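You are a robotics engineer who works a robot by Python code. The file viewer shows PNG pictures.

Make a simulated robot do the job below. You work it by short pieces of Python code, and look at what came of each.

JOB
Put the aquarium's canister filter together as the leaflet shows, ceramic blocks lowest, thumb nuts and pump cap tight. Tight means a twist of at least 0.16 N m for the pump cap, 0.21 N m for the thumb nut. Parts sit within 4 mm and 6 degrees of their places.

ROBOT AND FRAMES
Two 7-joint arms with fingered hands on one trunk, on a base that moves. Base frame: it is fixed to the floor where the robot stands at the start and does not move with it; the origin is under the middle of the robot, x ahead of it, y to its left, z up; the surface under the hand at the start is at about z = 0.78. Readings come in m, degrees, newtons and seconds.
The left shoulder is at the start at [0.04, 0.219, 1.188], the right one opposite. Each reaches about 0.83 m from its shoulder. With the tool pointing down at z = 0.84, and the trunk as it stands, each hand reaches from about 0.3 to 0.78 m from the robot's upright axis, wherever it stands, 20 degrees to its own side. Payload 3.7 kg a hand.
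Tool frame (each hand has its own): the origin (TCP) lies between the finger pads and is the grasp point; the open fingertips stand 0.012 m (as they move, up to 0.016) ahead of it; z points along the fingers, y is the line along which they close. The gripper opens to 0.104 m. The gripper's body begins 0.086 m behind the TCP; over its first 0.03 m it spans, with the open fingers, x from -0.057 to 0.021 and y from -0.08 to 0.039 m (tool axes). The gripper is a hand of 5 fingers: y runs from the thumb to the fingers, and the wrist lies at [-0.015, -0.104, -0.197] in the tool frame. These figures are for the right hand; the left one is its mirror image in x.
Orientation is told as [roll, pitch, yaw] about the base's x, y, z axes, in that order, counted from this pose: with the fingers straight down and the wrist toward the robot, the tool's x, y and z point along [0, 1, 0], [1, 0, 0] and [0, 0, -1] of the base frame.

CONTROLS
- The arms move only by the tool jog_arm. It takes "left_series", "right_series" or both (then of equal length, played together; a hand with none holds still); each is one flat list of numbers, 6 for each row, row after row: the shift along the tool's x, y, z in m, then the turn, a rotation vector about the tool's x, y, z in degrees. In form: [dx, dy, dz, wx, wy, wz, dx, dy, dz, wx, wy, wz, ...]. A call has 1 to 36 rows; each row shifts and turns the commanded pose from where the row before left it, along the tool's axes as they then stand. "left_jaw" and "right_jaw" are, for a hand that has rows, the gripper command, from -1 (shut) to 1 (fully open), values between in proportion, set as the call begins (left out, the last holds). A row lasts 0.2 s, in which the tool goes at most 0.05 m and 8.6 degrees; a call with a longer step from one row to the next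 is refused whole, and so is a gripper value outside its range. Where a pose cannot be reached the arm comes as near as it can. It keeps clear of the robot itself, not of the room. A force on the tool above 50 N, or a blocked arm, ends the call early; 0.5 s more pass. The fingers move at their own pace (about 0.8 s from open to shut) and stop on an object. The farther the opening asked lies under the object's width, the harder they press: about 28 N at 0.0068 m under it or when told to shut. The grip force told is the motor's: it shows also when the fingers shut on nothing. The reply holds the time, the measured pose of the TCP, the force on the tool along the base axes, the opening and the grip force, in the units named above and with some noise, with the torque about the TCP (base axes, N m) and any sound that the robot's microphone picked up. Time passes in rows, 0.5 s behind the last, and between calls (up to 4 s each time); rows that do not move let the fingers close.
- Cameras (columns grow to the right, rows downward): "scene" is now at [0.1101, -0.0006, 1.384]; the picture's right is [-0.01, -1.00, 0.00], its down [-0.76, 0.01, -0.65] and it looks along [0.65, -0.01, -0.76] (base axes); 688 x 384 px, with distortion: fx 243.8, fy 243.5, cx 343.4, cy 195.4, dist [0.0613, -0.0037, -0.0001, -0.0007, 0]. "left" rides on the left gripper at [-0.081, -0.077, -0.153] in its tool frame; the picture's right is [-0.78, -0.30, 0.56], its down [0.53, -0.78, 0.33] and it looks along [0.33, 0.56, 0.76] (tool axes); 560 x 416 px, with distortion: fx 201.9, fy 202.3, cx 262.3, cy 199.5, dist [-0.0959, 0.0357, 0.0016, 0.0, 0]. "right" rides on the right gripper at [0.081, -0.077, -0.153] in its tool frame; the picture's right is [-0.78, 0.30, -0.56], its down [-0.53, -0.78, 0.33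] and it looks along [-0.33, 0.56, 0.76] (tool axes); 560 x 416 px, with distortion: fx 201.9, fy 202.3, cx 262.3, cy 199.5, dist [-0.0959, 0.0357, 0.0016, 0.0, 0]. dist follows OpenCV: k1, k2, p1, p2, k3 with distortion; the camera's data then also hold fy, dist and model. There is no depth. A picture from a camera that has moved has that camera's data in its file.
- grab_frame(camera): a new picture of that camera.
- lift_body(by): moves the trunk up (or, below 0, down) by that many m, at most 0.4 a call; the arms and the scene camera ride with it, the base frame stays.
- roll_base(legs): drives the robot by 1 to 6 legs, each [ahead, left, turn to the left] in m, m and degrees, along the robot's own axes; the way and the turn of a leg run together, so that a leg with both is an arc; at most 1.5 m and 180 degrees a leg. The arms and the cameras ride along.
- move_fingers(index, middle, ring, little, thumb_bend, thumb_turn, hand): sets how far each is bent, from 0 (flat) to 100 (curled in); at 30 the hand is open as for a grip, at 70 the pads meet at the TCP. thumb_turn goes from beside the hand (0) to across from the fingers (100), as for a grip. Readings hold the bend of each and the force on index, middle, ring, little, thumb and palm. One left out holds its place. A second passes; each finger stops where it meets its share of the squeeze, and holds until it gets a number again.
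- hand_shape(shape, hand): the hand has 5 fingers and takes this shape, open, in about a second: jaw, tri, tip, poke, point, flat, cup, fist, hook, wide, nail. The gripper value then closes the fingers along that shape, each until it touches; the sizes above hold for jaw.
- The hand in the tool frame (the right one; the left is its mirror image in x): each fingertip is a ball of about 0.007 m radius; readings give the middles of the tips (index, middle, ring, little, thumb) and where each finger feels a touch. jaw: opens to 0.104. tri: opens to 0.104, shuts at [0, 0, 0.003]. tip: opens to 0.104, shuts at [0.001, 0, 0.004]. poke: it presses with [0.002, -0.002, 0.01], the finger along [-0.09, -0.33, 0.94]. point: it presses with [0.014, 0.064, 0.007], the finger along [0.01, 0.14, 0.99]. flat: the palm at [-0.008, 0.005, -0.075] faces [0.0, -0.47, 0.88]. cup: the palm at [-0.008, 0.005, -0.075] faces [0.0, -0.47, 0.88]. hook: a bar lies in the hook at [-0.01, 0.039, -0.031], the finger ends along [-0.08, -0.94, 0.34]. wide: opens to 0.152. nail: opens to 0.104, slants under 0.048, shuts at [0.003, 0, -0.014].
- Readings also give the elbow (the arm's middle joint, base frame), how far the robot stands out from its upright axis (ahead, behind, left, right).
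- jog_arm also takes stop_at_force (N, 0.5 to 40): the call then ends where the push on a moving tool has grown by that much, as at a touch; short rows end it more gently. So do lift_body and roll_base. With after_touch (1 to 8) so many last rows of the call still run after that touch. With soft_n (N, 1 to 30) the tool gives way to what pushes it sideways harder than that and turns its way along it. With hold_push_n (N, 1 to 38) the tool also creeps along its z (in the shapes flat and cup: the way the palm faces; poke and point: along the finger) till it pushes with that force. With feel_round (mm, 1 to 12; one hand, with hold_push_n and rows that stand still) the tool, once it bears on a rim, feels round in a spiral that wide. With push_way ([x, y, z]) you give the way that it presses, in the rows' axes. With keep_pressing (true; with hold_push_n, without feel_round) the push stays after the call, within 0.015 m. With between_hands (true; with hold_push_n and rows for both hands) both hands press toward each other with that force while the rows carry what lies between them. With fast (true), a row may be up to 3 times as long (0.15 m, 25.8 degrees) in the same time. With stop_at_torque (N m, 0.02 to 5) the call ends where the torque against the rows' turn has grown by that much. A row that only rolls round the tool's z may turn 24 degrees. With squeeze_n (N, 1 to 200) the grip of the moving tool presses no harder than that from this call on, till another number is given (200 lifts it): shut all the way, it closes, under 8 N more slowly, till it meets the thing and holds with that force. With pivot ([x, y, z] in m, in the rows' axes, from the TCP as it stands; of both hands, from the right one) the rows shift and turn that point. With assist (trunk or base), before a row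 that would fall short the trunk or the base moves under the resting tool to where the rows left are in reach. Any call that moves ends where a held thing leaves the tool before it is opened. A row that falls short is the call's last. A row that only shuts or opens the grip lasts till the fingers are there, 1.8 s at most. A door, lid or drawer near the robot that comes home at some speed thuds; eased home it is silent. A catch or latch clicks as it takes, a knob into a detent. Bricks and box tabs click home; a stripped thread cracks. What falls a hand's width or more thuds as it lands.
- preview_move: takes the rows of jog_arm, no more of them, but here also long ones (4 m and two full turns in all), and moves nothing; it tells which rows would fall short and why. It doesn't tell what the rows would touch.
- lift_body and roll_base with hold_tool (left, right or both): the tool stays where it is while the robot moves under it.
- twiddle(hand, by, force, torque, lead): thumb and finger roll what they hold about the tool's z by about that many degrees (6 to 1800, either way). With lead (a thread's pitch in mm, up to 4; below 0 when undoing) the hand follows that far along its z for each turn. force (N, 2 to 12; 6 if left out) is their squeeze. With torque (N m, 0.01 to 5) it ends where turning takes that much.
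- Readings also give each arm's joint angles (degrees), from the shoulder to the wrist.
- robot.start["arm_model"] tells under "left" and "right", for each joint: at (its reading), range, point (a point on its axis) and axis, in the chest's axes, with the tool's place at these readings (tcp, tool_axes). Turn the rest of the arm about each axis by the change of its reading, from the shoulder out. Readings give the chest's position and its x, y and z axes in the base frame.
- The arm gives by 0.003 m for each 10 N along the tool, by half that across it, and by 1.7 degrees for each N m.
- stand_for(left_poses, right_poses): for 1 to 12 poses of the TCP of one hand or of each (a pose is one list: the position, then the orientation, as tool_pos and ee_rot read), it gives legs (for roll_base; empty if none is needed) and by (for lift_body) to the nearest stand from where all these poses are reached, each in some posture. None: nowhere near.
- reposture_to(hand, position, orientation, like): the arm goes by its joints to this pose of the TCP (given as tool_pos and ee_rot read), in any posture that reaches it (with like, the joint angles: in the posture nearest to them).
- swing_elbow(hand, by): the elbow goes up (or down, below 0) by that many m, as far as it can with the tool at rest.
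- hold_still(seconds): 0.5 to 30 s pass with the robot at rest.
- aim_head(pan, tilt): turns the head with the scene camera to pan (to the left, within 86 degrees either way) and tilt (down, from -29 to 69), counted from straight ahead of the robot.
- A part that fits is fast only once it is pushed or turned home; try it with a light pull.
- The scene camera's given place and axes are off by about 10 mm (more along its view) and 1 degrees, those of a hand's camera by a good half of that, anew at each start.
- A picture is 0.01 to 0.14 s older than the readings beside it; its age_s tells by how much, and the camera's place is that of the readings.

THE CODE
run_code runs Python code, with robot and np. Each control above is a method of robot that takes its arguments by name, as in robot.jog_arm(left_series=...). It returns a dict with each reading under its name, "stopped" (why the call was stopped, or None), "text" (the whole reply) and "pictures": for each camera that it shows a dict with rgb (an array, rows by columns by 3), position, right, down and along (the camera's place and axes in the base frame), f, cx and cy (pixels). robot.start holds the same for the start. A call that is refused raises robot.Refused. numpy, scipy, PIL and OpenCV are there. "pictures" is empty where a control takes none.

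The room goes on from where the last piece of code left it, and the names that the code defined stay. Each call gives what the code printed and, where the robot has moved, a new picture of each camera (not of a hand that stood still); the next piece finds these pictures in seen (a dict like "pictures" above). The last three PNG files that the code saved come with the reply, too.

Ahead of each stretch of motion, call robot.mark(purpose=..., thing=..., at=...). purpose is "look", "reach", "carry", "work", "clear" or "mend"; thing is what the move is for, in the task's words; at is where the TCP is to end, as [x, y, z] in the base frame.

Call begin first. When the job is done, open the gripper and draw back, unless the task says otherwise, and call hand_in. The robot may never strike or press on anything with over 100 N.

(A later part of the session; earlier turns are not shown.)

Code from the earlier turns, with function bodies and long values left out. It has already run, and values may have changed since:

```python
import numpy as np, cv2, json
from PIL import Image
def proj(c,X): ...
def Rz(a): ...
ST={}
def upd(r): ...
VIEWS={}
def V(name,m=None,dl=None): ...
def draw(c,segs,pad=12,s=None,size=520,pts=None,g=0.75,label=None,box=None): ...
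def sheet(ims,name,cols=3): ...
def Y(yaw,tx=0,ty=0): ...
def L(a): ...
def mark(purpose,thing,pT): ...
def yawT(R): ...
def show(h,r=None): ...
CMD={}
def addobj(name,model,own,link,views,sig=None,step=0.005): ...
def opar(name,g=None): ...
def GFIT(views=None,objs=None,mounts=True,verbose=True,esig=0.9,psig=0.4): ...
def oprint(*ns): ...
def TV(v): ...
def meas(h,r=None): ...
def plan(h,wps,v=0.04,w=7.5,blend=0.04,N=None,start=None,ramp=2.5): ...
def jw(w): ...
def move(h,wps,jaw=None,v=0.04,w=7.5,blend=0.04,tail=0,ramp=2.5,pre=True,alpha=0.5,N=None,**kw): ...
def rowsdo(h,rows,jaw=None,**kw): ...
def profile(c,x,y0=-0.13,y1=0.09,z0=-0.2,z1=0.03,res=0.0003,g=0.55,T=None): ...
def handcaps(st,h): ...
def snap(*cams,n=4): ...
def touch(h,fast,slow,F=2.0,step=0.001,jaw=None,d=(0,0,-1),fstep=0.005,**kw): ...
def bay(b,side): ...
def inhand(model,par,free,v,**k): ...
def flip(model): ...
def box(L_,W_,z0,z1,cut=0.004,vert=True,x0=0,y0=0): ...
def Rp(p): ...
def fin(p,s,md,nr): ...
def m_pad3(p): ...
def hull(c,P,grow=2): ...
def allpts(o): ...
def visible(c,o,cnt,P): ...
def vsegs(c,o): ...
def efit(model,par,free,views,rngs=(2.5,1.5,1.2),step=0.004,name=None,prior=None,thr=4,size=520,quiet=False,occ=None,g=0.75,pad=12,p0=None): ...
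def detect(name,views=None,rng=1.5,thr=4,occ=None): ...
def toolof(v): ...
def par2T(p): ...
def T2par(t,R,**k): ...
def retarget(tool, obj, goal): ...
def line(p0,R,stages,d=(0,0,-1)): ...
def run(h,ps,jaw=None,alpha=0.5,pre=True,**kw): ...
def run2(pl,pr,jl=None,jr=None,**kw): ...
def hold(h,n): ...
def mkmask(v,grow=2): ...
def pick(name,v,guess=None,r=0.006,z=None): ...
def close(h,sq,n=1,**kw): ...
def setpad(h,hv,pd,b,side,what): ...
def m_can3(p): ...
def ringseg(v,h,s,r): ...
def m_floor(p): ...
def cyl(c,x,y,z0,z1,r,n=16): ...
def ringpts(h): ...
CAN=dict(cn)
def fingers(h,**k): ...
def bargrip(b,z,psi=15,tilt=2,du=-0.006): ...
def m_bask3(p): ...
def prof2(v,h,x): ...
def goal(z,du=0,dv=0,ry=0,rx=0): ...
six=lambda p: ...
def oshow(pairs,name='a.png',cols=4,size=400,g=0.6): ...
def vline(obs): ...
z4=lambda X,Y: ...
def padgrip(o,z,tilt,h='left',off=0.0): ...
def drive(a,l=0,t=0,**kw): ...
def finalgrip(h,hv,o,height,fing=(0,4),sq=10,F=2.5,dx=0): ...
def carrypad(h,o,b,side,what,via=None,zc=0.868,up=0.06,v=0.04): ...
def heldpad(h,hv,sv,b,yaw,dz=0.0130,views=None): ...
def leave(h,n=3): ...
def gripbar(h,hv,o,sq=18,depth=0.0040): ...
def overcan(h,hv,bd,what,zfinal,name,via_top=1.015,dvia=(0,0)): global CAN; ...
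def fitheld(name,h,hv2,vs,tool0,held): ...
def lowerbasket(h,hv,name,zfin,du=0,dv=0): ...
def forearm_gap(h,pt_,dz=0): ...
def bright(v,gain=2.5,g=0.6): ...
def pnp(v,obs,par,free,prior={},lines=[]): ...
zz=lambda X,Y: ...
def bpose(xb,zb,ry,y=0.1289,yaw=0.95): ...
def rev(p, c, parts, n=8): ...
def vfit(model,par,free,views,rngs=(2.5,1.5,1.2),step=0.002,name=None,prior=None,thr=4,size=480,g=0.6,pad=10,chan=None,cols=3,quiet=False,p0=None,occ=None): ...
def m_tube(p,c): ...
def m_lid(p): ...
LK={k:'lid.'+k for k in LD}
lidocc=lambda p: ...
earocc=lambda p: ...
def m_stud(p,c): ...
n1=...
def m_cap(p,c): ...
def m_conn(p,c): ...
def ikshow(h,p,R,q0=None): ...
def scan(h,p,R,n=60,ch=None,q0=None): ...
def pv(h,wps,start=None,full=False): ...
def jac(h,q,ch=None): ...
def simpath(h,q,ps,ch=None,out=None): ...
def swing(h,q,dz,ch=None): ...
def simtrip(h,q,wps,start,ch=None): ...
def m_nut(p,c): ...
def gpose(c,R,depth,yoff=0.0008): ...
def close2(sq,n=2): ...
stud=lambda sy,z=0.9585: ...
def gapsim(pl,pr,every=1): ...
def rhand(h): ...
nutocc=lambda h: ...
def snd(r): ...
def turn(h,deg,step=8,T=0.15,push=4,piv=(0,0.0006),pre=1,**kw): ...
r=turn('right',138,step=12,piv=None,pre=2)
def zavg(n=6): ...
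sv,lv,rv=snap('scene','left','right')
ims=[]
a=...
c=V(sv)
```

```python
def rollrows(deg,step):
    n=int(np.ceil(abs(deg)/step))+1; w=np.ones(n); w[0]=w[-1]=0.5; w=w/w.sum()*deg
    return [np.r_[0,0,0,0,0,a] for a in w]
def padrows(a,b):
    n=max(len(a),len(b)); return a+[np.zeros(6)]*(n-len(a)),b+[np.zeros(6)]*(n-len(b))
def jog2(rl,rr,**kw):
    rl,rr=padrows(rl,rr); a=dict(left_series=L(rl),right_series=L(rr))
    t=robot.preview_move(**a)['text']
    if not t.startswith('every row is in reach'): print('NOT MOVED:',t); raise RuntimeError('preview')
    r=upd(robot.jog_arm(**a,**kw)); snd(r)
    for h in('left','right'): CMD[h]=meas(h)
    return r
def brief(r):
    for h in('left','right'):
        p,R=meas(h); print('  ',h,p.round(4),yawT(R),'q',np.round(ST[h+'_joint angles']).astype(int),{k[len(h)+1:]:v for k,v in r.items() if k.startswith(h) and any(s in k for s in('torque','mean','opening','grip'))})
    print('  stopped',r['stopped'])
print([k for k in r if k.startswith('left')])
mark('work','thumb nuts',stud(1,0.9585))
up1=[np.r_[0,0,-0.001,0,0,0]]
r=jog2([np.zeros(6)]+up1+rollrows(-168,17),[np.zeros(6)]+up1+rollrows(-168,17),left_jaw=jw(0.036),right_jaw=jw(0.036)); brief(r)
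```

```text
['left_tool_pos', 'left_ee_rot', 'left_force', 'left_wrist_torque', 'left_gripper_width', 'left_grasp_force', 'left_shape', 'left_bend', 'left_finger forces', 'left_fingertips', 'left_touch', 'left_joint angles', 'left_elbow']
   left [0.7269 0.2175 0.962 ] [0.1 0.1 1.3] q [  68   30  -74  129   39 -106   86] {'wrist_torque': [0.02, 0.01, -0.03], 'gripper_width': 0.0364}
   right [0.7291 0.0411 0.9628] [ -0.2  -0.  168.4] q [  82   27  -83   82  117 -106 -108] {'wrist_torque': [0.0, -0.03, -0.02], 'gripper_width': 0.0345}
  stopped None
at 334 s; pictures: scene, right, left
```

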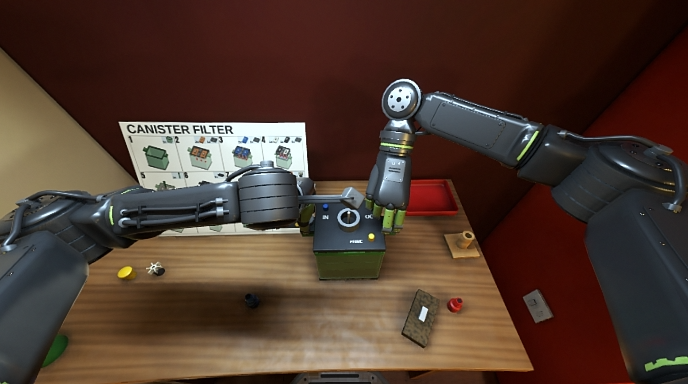

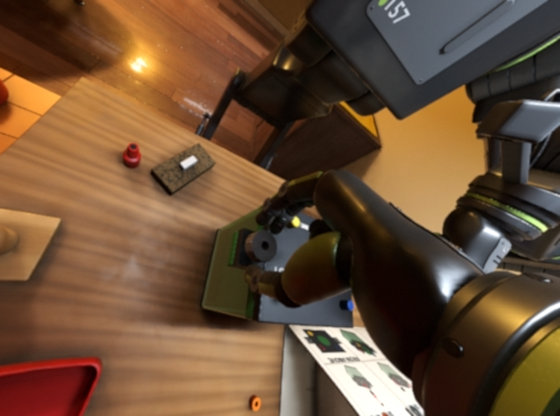

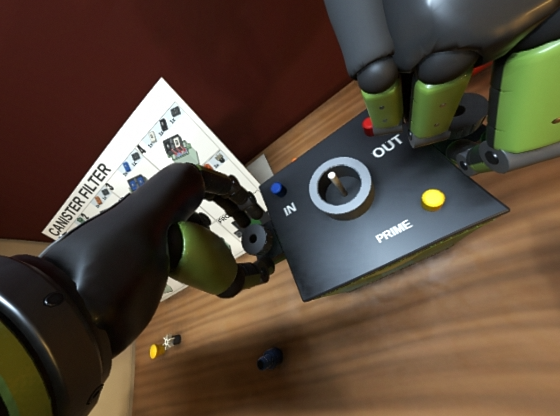

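```python
def wind2(deg=168,step=12,T=0.13,sq=14,push=3,shift=None):
    z0=[meas(h)[0][2] for h in('left','right')]; y0=[yawT(meas(h)[1])[2] for h in('left','right')]
    r=close2(sq,1) if shift is None else jog2([np.r_[meas('left')[1].T@shift[0],0,0,0]],[np.r_[meas('right')[1].T@shift[1],0,0,0]],left_jaw=-1.0,right_jaw=-1.0,squeeze_n=sq)
    r=jog2(rollrows(deg,step),rollrows(deg,step),hold_push_n=push,stop_at_torque=T); brief(r)
    print('  turned',[round((y-yawT(meas(h)[1])[2])%360,1) for y,h in zip(y0,('left','right'))],'ff',ST['left_finger forces'],ST['right_finger forces'],'F',ST['left_force'],ST['right_force'])
    return r
try: r=wind2(shift=(np.array([-0.001,-0.0003,0]),np.array([-0.0006,0,0])))
except robot.Refused as e: print('refused',e)
```

```text
left [0.7262 0.2164 0.9603] [   0.1   -0.4 -167. ] q [  75   19  -72   79  110 -110 -100] {'wrist_torque': [-0.02, 0.02, 0.04], 'gripper_width': 0.0211}
   right [0.7273 0.0406 0.9605] [ 0.  -0.   0.2] q [ 77  43 -82 133  45 -94  86] {'wrist_torque': [-0.01, 0.0, 0.02], 'gripper_width': 0.019}
  stopped None
  turned [168.3, 168.2] ff [6.5, 7.1, 0.0, 0.0, 13.7, 0.0] [7.6, 6.5, 0.1, 0.0, 15.0, 0.1] F [2.2, 3.2, 2.5] [-2.0, -2.6, 5.1]
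at 338 s; pictures: scene, right, left
```

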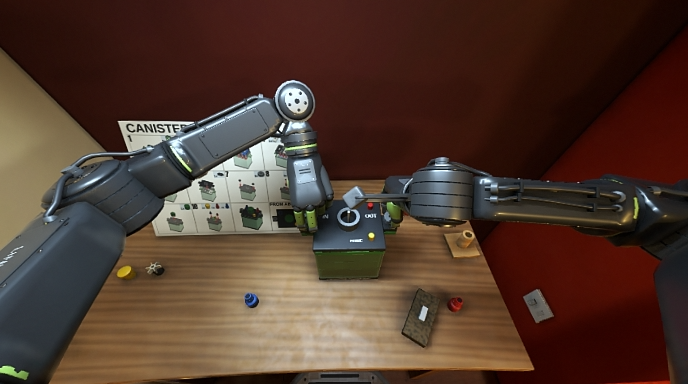

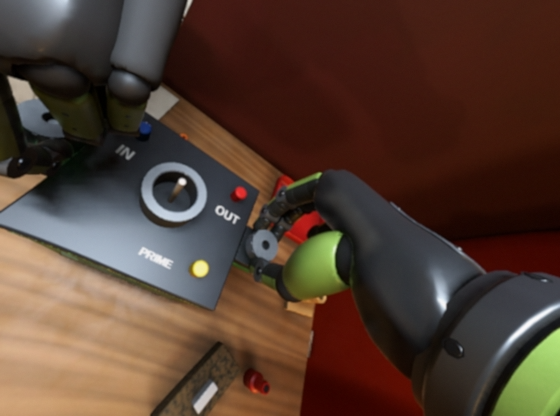

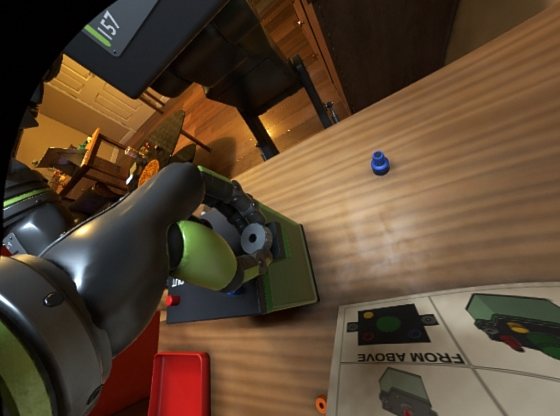

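```python
sv,lv,rv=snap('scene','left','right')
def nutz(lst,z=0.9635):
    ims=[]
    for h,v,sy,own in lst:
        c=V(v); c['mask']=None; st=stud(sy)
        mm=m_nut if own else (lambda p,c:rev(p,c,[('T',p['ri'],0,0,0)]))
        a=vfit(mm,dict(n1,x=st[0],y=st[1],z=z),['x','y','z'],[(v,c)],prior=dict(x=0.3,y=0.3),size=520,step=0.0015,g=0.45,thr=2.0,rngs=(2.5,1.5))
        ims.append(draw(c,m_nut(a,c)[0],size=480,g=0.45,label=v,pad=20))
    sheet(ims,'a.png')
for rg in(2,1.5):
    detect('onL',[rv],rng=rg,occ=[nutocc('right'),rhand('left')]); GFIT(verbose=False)
oprint('onL'); print(VIEWS[rv]['dl'].round(2))
nutz([('right',rv,-1,1),('left',rv,1,0),('left',lv,1,1)])
```

```text
views ['S58', 'L60', 'R44']
onL {'x': (0.7267, 0.4), 'y': (0.1292, 0.4), 'z': (0.9442, 1.0), 'yaw': (0.91, 0.2)}
[-0.1  -0.42  0.01 -0.01  0.   -0.  ]
{'x': (0.7278, 0.2), 'y': (0.0409, 0.22), 'z': (0.9658, 0.41)} med 0.36 n 82
{'x': (0.7257, 0.21), 'y': (0.2169, 0.25), 'z': (0.9635, 0.47)} med 0.35 n 13
{'x': (0.7263, 0.17), 'y': (0.2166, 0.24), 'z': (0.9651, 0.39)} med 0.31 n 82
at 338 s; pictures: a.png
```

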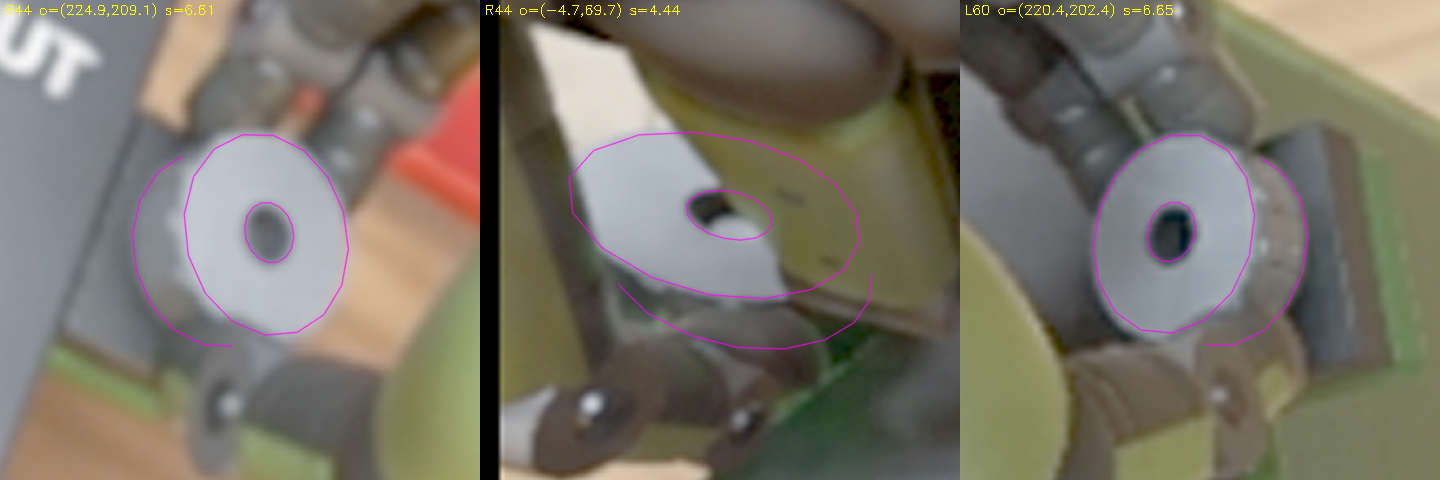

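```python
r=upd(robot.hand_shape(shape='tip',hand='left')); r=upd(robot.hand_shape(shape='tip',hand='right')); brief(r)
def shiftrow(h,target): 
    p,R=meas(h); return np.r_[R.T@(np.array(target)-p),0,0,0]
rl=[shiftrow('left',stud(1,0.9622)),np.zeros(6),np.zeros(6)]+rollrows(-77,17)
rr=[shiftrow('right',stud(-1,0.9632)),np.zeros(6),np.zeros(6)]+rollrows(-77,17)
print(rl[0],rr[0])
r=jog2(rl,rr,left_jaw=jw(0.034),right_jaw=jw(0.034)); brief(r); print(ST['left_fingertips'],ST['right_fingertips'])
sv,lv,rv=snap('scene','left','right')
```

```text
left [0.725 0.216 0.959] [  -0.3   -0.3 -166.9] q [  75   19  -72   79  110 -110 -100] {'wrist_torque': [-0.02, -0.01, 0.02], 'gripper_width': 0.0949}
   right [0.7271 0.0406 0.9593] [-0.  -0.   0.1] q [ 76  43 -82 133  44 -94  86] {'wrist_torque': [0.0, 0.0, 0.0], 'gripper_width': 0.0941}
  stopped None
[-0.0006859  -0.00089844 -0.00313612  0.          0.          0.        ] [ 0.00028764  0.00106182 -0.00391319  0.          0.          0.        ]
   left [0.7262 0.2163 0.9629] [ -0.3  -0.2 -90.1] q [ 71  42 -71 109  96 -66 -29] {'wrist_torque': [0.0, 0.02, 0.0], 'gripper_width': 0.0346}
   right [0.7298 0.0421 0.9639] [-0.1 -0.2 77.4] q [ 78  54 -81 115  95 -57 -20] {'wrist_torque': [-0.03, -0.01, 0.02], 'gripper_width': 0.0316}
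  stopped None
[[-0.0006, 0.0246, 0.0041], [0.0094, -0.0042, -0.0462], [0.0248, -0.007, -0.055], [0.0366, -0.0076, -0.062], [-0.0003, -0.025, 0.0033]] [[0.0003, 0.0241, 0.0051], [-0.0088, -0.0041, -0.0466], [-0.0256, -0.0079, -0.0547], [-0.0355, -0.0078, -0.0621], [-0.0009, -0.025, 0.0029]]
views ['S59', 'L61', 'R45']
at 346 s; pictures: scene, right, left
```

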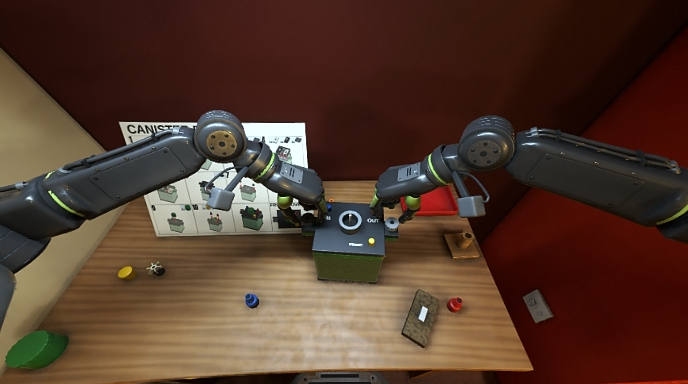

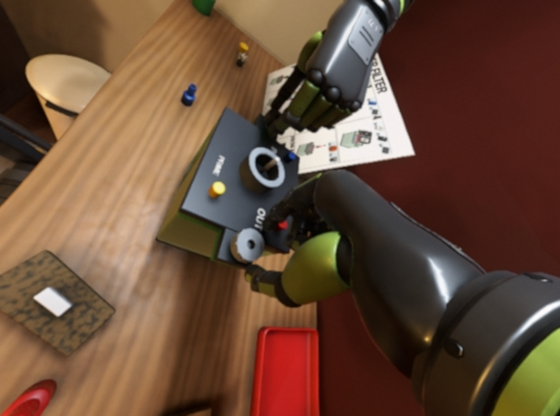

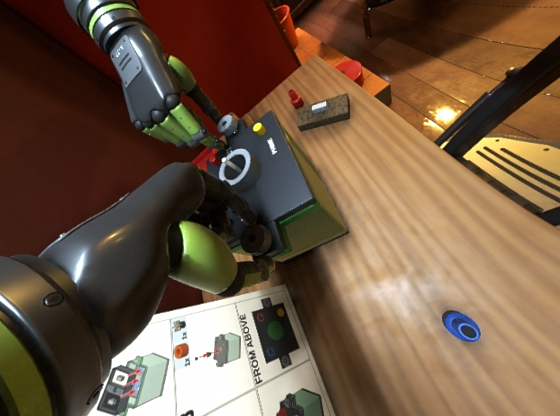

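```python
lo=dict(opar('onL'),rx=0,ry=0)
l6=efit(m_lid,dict(lo,x=0.719,y=0.127,yaw=-1),['x','y','yaw'],[sv,lv,rv],rngs=(6,4,3),size=520,g=0.55)
l6=efit(m_lid,l6,['x','y','z','yaw','rx','ry'],[sv,lv,rv],rngs=(3,2,1.5),name='a.png',size=520,g=0.55)
print(r['text'])
Image.fromarray(cv2.resize((255*(V(rv)['rgb'][130:300,180:350]/255.)**0.55).astype(np.uint8),None,fx=5,fy=5,interpolation=cv2.INTER_CUBIC)).save('b.png')
Image.fromarray(np.hstack([cv2.resize((255*(V(v)['rgb'][170:290,270:430]/255.)**0.6).astype(np.uint8),None,fx=5,fy=5,interpolation=cv2.INTER_CUBIC) for v in('S58',sv)])).save('c.png')
```

```text
{'x': (0.7219, 0.1), 'y': (0.1271, 0.1), 'yaw': (-2.8, 0.1)} med 0.78 n 458
{'x': (0.7228, 0.09), 'y': (0.127, 0.1), 'z': (0.9439, 0.13), 'yaw': (-3.49, 0.09), 'rx': (-0.25, 0.12), 'ry': (1.33, 0.18)} med 0.57 n 407
t: 346.4
left_tool_pos: [0.7568, -0.0262, 0.9629]
left_ee_rot: [-0.2, -0.2, -108.6]
left_force: [-0.1, -0.5, -0.5]
left_wrist_torque: [0.0, 0.02, 0.0]
left_gripper_width: 0.0346
left_grasp_force: 0.2
left_shape: tip
left_bend: [56.0, 93.0, 95.0, 96.0, 57.0, 100.0]
left_finger forces: [0.0, 0.0, 0.0, 0.1, 0.0, 0.0]
left_fingertips: [[-0.0006, 0.0246, 0.0041], [0.0094, -0.0042, -0.0462], [0.0248, -0.007, -0.055], [0.0366, -0.0076, -0.062], [-0.0003, -0.025, 0.0033]]
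left_joint angles: [70.8, 42.1, -71.2, 108.8, 95.7, -66.5, -28.8]
left_elbow: [0.7469, 0.3535, 1.1177]
right_tool_pos: [0.7053, -0.1935, 0.9646]
right_ee_rot: [-0.2, -0.1, 58.9]
right_force: [-0.1, 0.1, 0.8]
right_wrist_torque: [-0.03, -0.01, 0.02]
right_gripper_width: 0.0316
right_grasp_force: 0.1
right_shape: tip
right_bend: [55.0, 93.0, 95.0, 96.0, 58.0, 100.0]
right_finger forces: [0.0, 0.0, 0.0, 0.1, 0.0, 0.1]
right_fingertips: [[0.0003, 0.0241, 0.0051], [-0.0088, -0.0041, -0.0466], [-0.0256, -0.0079, -0.0547], [-0.0355, -0.0078, -0.0621], [-0.0009, -0.025, 0.0029]]
right_joint angles: [78.3, 53.6, -81.1, 114.7, 95.4, -57.0, -20.4]
right_elbow: [0.4277, -0.4687, 1.1495]
left joints allow a turn about the tool's z of: [160.0, -170.0]
right joints allow a turn about the tool's z of: [160.0, -170.0]
trunk travel left (down, up): [-0.426, 0.045]
robot x, y, heading: [0.3461, 0.0443, -18.6]
stands out: [0.479, 0.324, 0.488, 0.531]
chest position: [0.352, 0.0444, 1.1912]
chest axes: [[0.9473, -0.3203, -0.0023], [0.3203, 0.9473, 0.0004], [0.0021, -0.0011, 1.0]]
head pan, tilt: [-0.7, 49.3]
at 346 s; pictures: a.png, b.png, c.png
```

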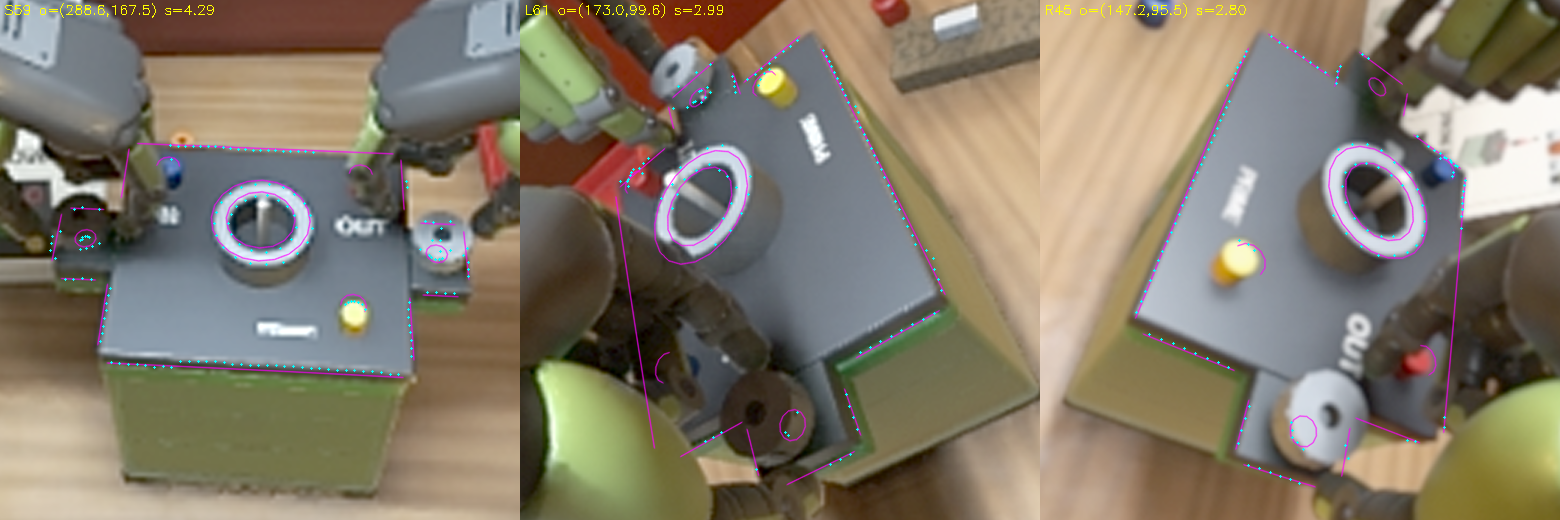

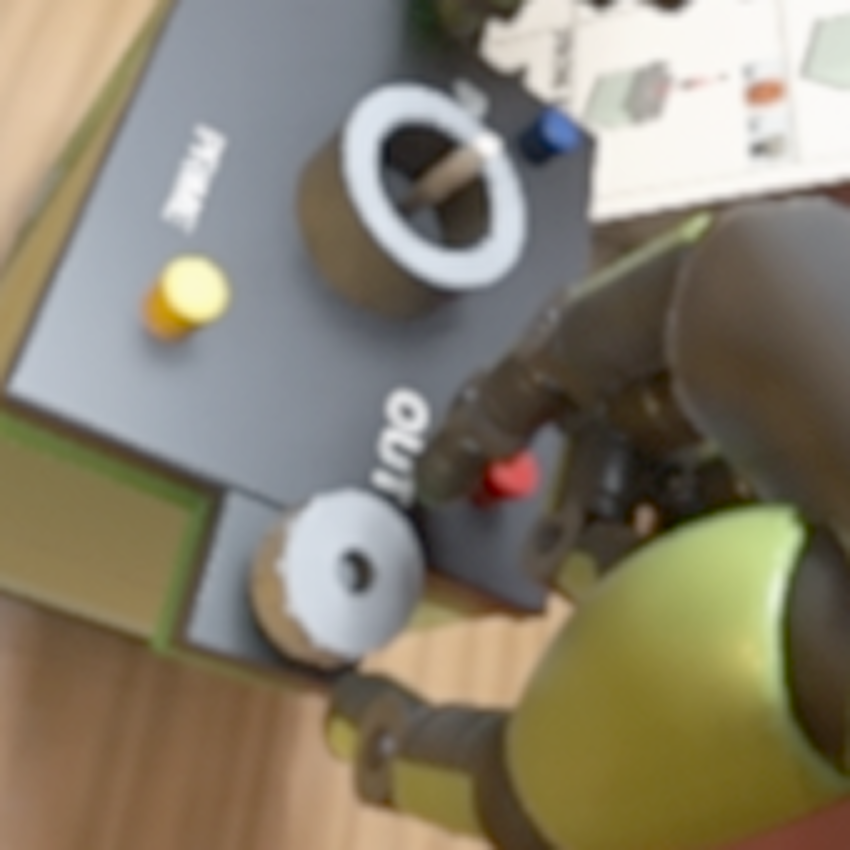

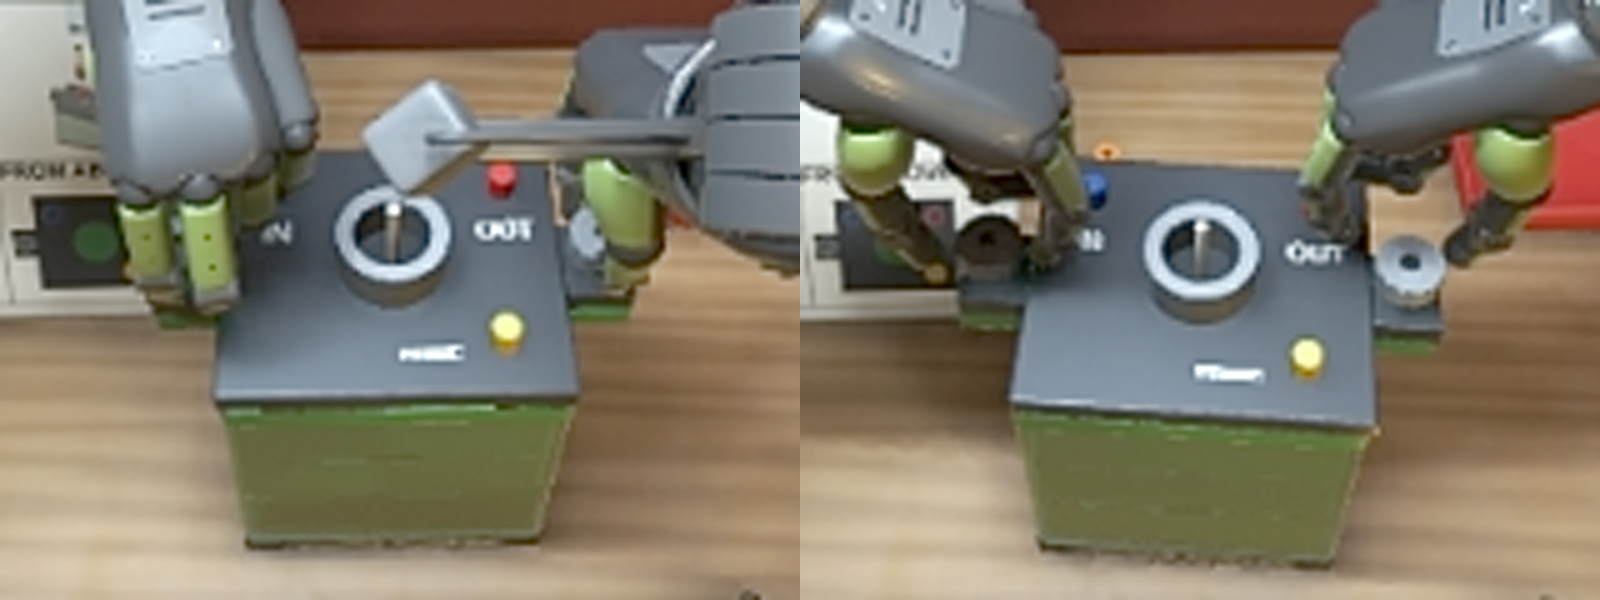

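```python
l7=efit(m_lid,dict(lo,x=0.7205,y=0.1268,yaw=-3.5),['x','y','yaw'],[sv,lv,rv],rngs=(3,2,2),size=520,g=0.55,occ=None)
addobj('onL2',m_lid,dict(x=l7['x'],y=l7['y'],yaw=l7['yaw']),dict(LK,z='onL.z'),[lv,sv,rv],step=0.004)
def nutoccs(p): return [np.array([[0.016*np.cos(a),sy*0.088+0.016*np.sin(a),z] for a in np.arange(0,6.28,0.5) for z in(0.0,0.023)])@Rz(p['yaw']).T+[p['x'],p['y'],0.944] for sy in(1,-1)]
for rg in(3,2,1.5,1.2):
    detect('onL2',rng=rg,occ=nutoccs(opar('onL2'))); GFIT(verbose=False)
oprint('onL2'); print([VIEWS[v]['dl'].round(2) for v in (sv,lv,rv)]); oshow([('onL2',v) for v in(sv,lv,rv)],cols=3,size=520,g=0.5,name='b.png')
o=opar('onL2'); CAN.update(x=o['x'],y=o['y'],yaw=o['yaw']); print(stud(1),stud(-1))
ims=[];NT={}
for sy,vv in((1,[lv,sv]),(-1,[rv,sv,lv])):
    st=stud(sy); cs=[(v,dict(V(v),mask=None)) for v in vv]
    NT[sy]=vfit(m_nut,dict(n1,x=st[0],y=st[1],z=0.9645),['x','y','z'],cs,prior=dict(x=0.7,y=0.7),size=400,step=0.0015,g=0.45,thr=2.0,rngs=(2.5,1.5)); ims+=vfit.ims
sheet(ims,'a.png')
```

```text
{'x': (0.7211, 0.08), 'y': (0.1267, 0.1), 'yaw': (-4.48, 0.08)} med 0.41 n 408
onL2 {'x': (0.721, 0.6), 'y': (0.1265, 0.6), 'yaw': (-4.49, 0.2)}
[array([-0.11, -0.06, -0.08, -0.01,  0.01, -0.  ]), array([ 0.05,  0.24, -0.07,  0.01,  0.  ,  0.  ]), array([-0.11,  0.3 , -0.18,  0.01, -0.  ,  0.  ])]
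[0.72785292 0.21418883 0.9585    ] [0.7140662  0.03872964 0.9585    ]
{'x': (0.728, 0.22), 'y': (0.2152, 0.16), 'z': (0.9651, 0.35)} med 0.23 n 174
{'x': (0.7151, 0.11), 'y': (0.0398, 0.1), 'z': (0.965, 0.14)} med 0.29 n 262
at 346 s; pictures: b.png, a.png
```

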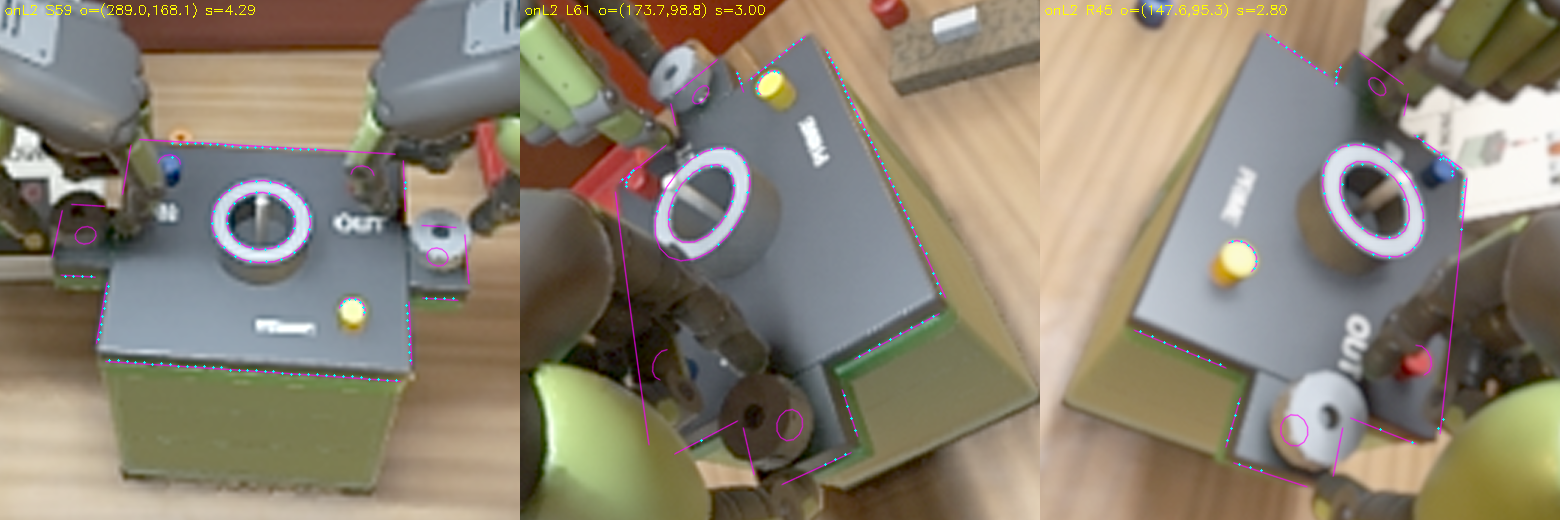

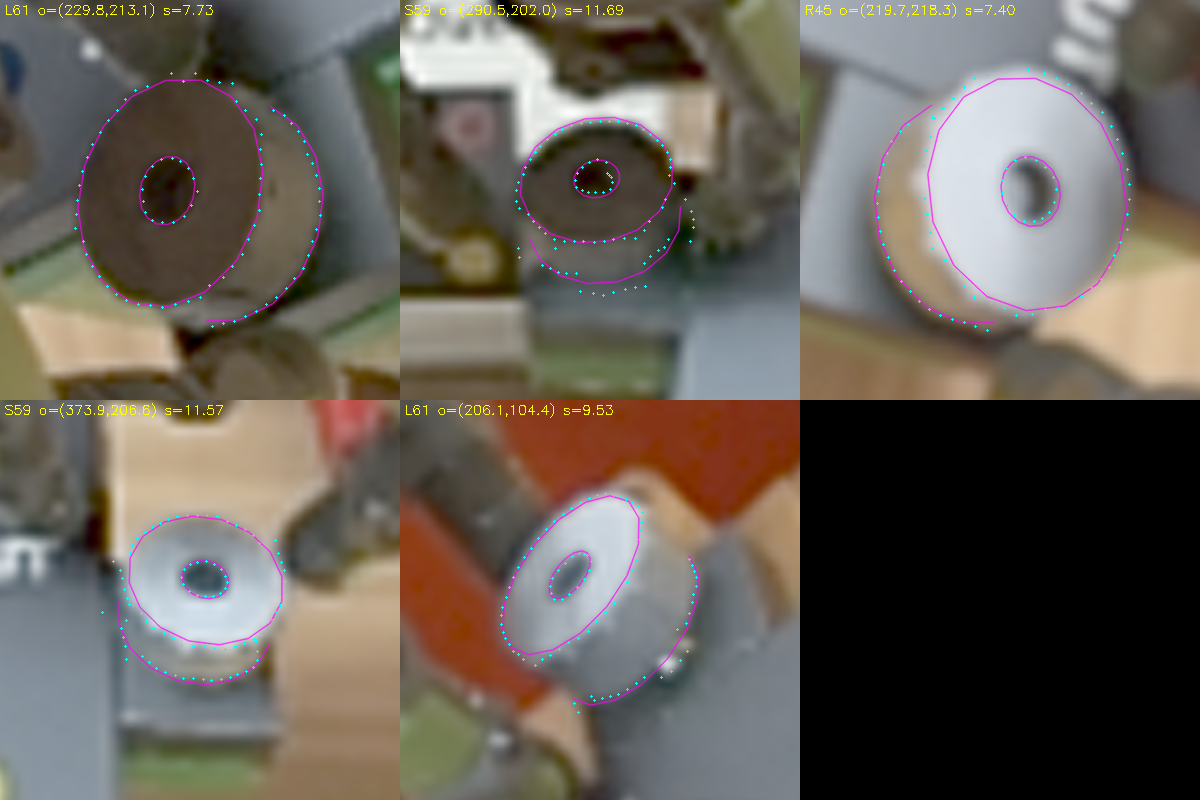

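```python
CMD['left']=toolof(lv); CMD['right']=toolof(rv)
mark('mend','thumb nuts',[0.728,0.215,0.963])
RL=CMD['left'][1]; RR_=CMD['right'][1]
pl=plan('left',[(np.array([0.7280,0.2149,0.9630]),Y(yawT(RL)[2]))],N=4,ramp=1); pr=plan('right',[(np.array([0.7149,0.0396,0.9630]),Y(yawT(RR_)[2]))],N=4,ramp=1)
r=run2(pl,pr,stop_at_force=3)
if not r['stopped']:
    mark('work','left thumb nut',[0.728,0.215,0.960])
    r=close('right',12,n=1)
    r=upd(robot.twiddle(hand='left',by=900,force=6,torque=0.1,lead=1.5)); print(r['text'])
sv,lv,rv=snap('scene','left','right')
```

```text
left t 347.7 p [0.727  0.2171 0.9613] rpy [  0.1   0.2 -90.2] F [-0.1 -0.3  0. ] M [-0.04 -0.01 -0.01] w 0.0346 g 0.0 ff [0.0, 0.1, 0.0, 0.1, 0.0, 0.0] bend [56.0, 93.0, 95.0, 96.0, 57.0, 100.0]
   q [71.0, 41.8, -71.5, 108.8, 95.0, -66.7, -28.6] elbow [0.596 0.571 1.117] chest [0.3193 0.1545 1.1912] stopped: None
    left joints allow a turn about the tool's z of : [160.0, -170.0]
    right joints allow a turn about the tool's z of : [160.0, -170.0]
   err mm [-0.   1.3 -1.4] deg [ 0.21 -0.06 -0.03]
right t 347.7 p [0.7158 0.0398 0.9638] rpy [-0.1 -0.1 77.4] F [-0.1 -0.8  0.3] M [-0.03  0.01  0.03] w 0.0316 g 0.1 ff [0.0, 0.0, 0.0, 0.0, 0.2, 0.0] bend [56.0, 93.0, 95.0, 96.0, 58.0, 100.0]
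   q [77.9, 55.5, -81.0, 118.0, 94.4, -56.7, -18.7] elbow [ 0.547 -0.312  1.15 ] chest [0.3193 0.1545 1.1912] stopped: None
   err mm [ 0.2 -0.1 -0.1] deg [ 0.06 -0.1   0.12]
right t 349.0 p [0.7154 0.0395 0.9639] rpy [-0.1 -0.1 77.4] F [0.2 2.7 0. ] M [ 0.03 -0.01 -0.02] w 0.019 g 11.8 ff [12.7, 0.1, 0.0, 0.0, 10.7, 0.1] bend [61.0, 96.0, 98.0, 99.0, 62.0, 100.0]
   q [77.9, 55.4, -81.1, 118.0, 94.4, -56.6, -18.7] elbow [ 0.546 -0.315  1.153] chest [0.3196 0.1549 1.1912] stopped: None
    left_mean force : [0.02, -0.04, 0.14]
    right_mean force : [0.46, 0.73, 0.13]
    right_touch : [[0.0008, 0.0132, 0.004], None, None, None, [-0.0006, -0.0129, 0.0033]]
    right joints allow a turn about the tool's z of : [160.0, -170.0]
   tips [[-0.0002, 0.017, 0.004], [-0.0088, -0.003, -0.0531], [-0.0256, -0.0067, -0.0597], [-0.0361, -0.0068, -0.0661], [0.0001, -0.0178, 0.0022]]
t: 412.7
left_tool_pos: [0.758, -0.0278, 0.9577]
left_ee_rot: [-0.1, 0.3, -107.5]
left_force: [-0.5, -0.1, 0.2]
left_wrist_torque: [0.0, -0.02, -0.02]
left_gripper_width: 0.0429
left_grasp_force: 0.0
left_shape: tip
left_bend: [52.0, 93.0, 95.0, 96.0, 53.0, 100.0]
left_finger forces: [0.1, 0.1, 0.0, 0.1, 0.0, 0.0]
left_fingertips: [[-0.0001, 0.0302, 0.0045], [0.0089, -0.0031, -0.0477], [0.0248, -0.007, -0.055], [0.0366, -0.0076, -0.062], [-0.0001, -0.0299, 0.0027]]
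left_joint angles: [70.2, 41.8, -71.1, 109.1, 93.6, -66.6, -27.0]
left_elbow: [0.7441, 0.3507, 1.1119]
right_tool_pos: [0.6904, -0.1906, 0.964]
right_ee_rot: [-0.1, 0.3, 58.7]
right_force: [0.6, 1.3, 0.3]
right_wrist_torque: [0.06, -0.01, 0.03]
right_gripper_width: 0.0177
right_grasp_force: 12.0
right_shape: tip
right_bend: [61.0, 100.0, 100.0, 100.0, 62.0, 100.0]
right_finger forces: [12.3, 0.0, 0.0, 0.0, 10.8, 0.0]
right_fingertips: [[-0.0002, 0.017, 0.004], [-0.0096, -0.001, -0.0588], [-0.0249, -0.0056, -0.0649], [-0.037, -0.0063, -0.0696], [0.0001, -0.0178, 0.0022]]
right_touch: [[-0.0002, 0.0137, 0.0041], -, -, -, [0.0001, -0.0134, 0.0029]]
right_joint angles: [78.1, 55.1, -81.1, 117.9, 94.1, -57.0, -18.3]
right_elbow: [0.4205, -0.4727, 1.1533]
trunk travel left (down, up): [-0.427, 0.044]
robot x, y, heading: [0.346, 0.0443, -18.6]
stands out: [0.474, 0.324, 0.487, 0.535]
chest position: [0.352, 0.0449, 1.1912]
chest axes: [[0.9473, -0.3204, -0.0022], [0.3204, 0.9473, 0.0], [0.0021, -0.0007, 1.0]]
head pan, tilt: [-0.7, 49.3]
fingers rolled: 891.0
strokes: 26
stopped: the twist at the wrist rose to the torque asked for
views ['S60', 'L62', 'R46']
at 413 s; pictures: scene, right, left
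```

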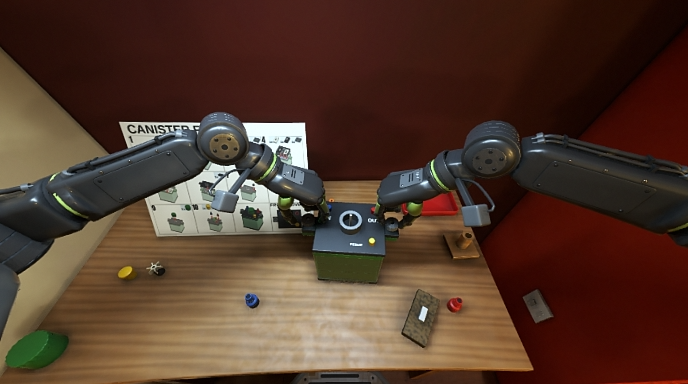

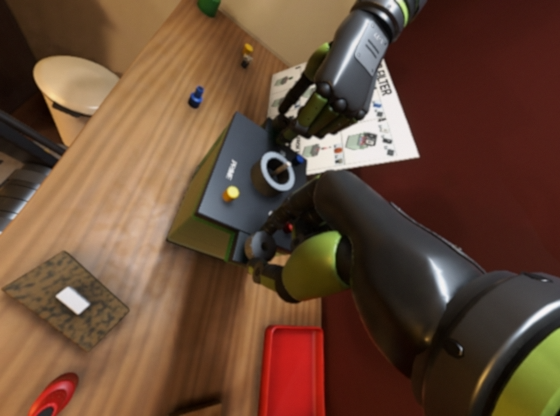

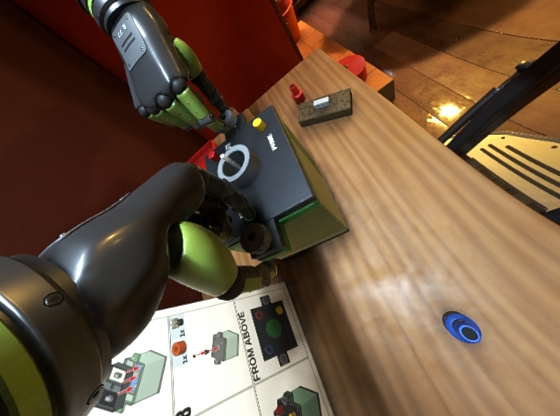

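```python
def lidnow(vs,name='b.png',occ=[]):
    o=dict(opar('onL2'),rx=0,ry=0,x=CAN['x'],y=CAN['y'],yaw=CAN['yaw'])
    a=efit(m_lid,o,['x','y','yaw'],vs,rngs=(3,2,1.5),size=480,g=0.55,occ=nutoccs(o)+occ,name=name); return a
a=lidnow([sv,lv,rv])
ims=[]
for sy,vv in((1,[lv,sv]),(-1,[rv,sv,lv])):
    cs=[(v,dict(V(v),mask=None)) for v in vv]
    b=vfit(m_nut,dict(NT[sy],z=0.962 if sy==1 else 0.965),['x','y','z'],cs,prior=dict(x=0.7,y=0.7),size=400,step=0.0015,g=0.45,thr=2.0,rngs=(2.5,1.5)); ims+=vfit.ims; NT[sy]=b
sheet(ims,'a.png'); print(toolof(lv)[0])
```

```text
{'x': (0.7216, 0.08), 'y': (0.1262, 0.1), 'yaw': (-4.18, 0.09)} med 0.34 n 356
{'x': (0.7281, 0.23), 'y': (0.2152, 0.16), 'z': (0.9618, 0.36)} med 0.21 n 176
{'x': (0.7152, 0.13), 'y': (0.0398, 0.11), 'z': (0.9651, 0.15)} med 0.36 n 247
[0.72701106 0.21646227 0.95852737]
at 413 s; pictures: b.png, a.png
```

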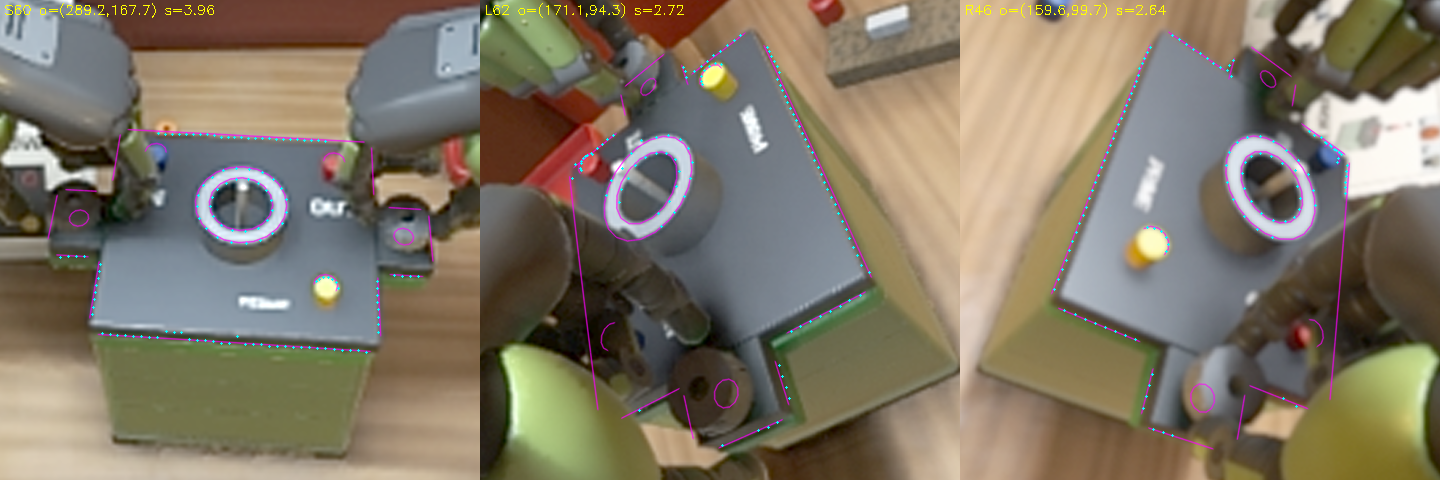

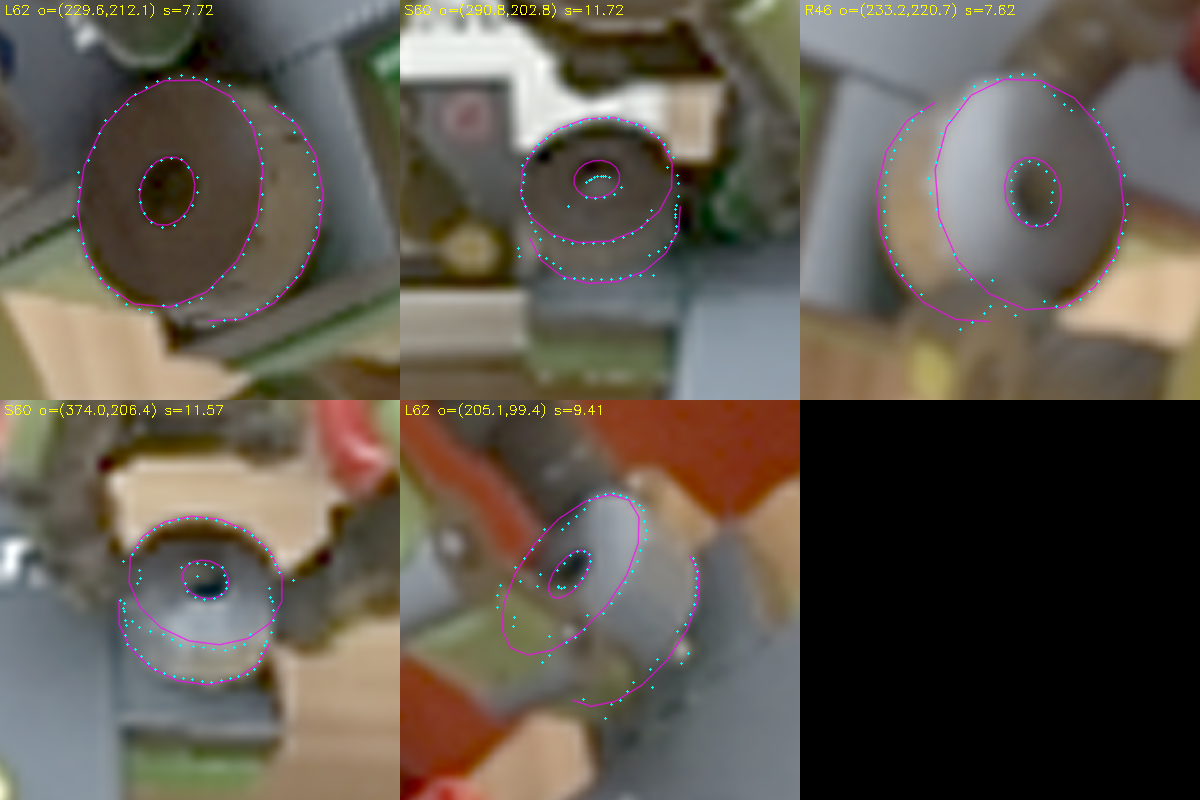

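```python
CAN.update(x=0.7216,y=0.1265,yaw=-4.25)
mark('work','right thumb nut',[0.715,0.0397,0.960])
tp,tR=toolof(lv)
r=upd(robot.jog_arm(left_series=L([np.r_[tR.T@(np.array([0.728,0.2155,0.9592])-tp),0,0,0],np.zeros(6)]),left_jaw=-1.0,squeeze_n=20)); show('left',r)
r=upd(robot.twiddle(hand='right',by=1000,force=6,torque=0.1,lead=1.35)); print(r['text'][-150:]); show('right',r); snd(r)
sv,lv,rv=snap('scene','left','right')
a=lidnow([sv,lv,rv])
ims=[]
for sy,vv in((-1,[rv,sv,lv]),):
    cs=[(v,dict(V(v),mask=None)) for v in vv]
    b=vfit(m_nut,dict(NT[sy],z=0.9625),['x','y','z'],cs,prior=dict(x=0.7,y=0.7),size=400,step=0.0015,g=0.45,thr=2.0,rngs=(2.5,1.5)); ims+=vfit.ims; NT[sy]=b
sheet(ims,'a.png'); print(toolof(rv)[0])
```

```text
left t 413.5 p [0.7279 0.2145 0.9599] rpy [ -0.1   0.3 -88.9] F [-0.  -1.2  0. ] M [-0.02  0.   -0.03] w 0.0235 g 0.1 ff [1.0, 0.0, 0.1, 0.1, 0.2, 0.0] bend [59.0, 93.0, 95.0, 96.0, 59.0, 100.0]
   q [70.3, 41.5, -71.0, 108.8, 93.7, -66.7, -27.0] elbow [0.594 0.574 1.114] chest [0.3193 0.1546 1.1912] stopped: None
    left_touch : [[0.0015, 0.0137, 0.0045], None, None, None, None]
    right_touch : [[0.0006, 0.0131, 0.0044], None, None, None, [-0.0003, -0.0135, 0.0031]]
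    left joints allow a turn about the tool's z of : [160.0, -170.0]
], [0.0025, -0.0015, 1.0]]
head pan, tilt: [-0.7, 49.3]
fingers rolled: 709.0
strokes: 19
stopped: the twist at the wrist rose to the torque asked for
right t 463.9 p [0.7148 0.0418 0.9602] rpy [ 0.   0.  53.1] F [0.1 0.8 0.8] M [-0.01  0.02  0.01] w 0.0294 g 0.0 ff [0.0, 0.1, 0.1, 0.0, 0.1, 0.1] bend [58.0, 93.0, 95.0, 96.0, 58.0, 100.0]
   q [76.8, 56.8, -81.6, 127.2, 70.8, -56.9, 19.8] elbow [ 0.538 -0.317  1.152] chest [0.3201 0.1541 1.1912] stopped: the twist at the wrist rose to the torque asked for
    left_mean force : [2.37, -2.52, 0.13]
    left_touch : [[-0.0011, 0.0136, 0.0036], None, None, None, [-0.003, -0.0144, 0.0035]]
    right_mean force : [0.16, 0.49, 0.0]
    fingers rolled : 709.0
    strokes : 19
views ['S61', 'L63', 'R47']
{'x': (0.721, 0.06), 'y': (0.1265, 0.1), 'yaw': (-4.26, 0.07)} med 0.3 n 370
{'x': (0.7154, 0.13), 'y': (0.0402, 0.11), 'z': (0.9616, 0.16)} med 0.32 n 261
[0.71509822 0.041368   0.95993012]
at 464 s; pictures: scene, right, left, b.png, a.png
```

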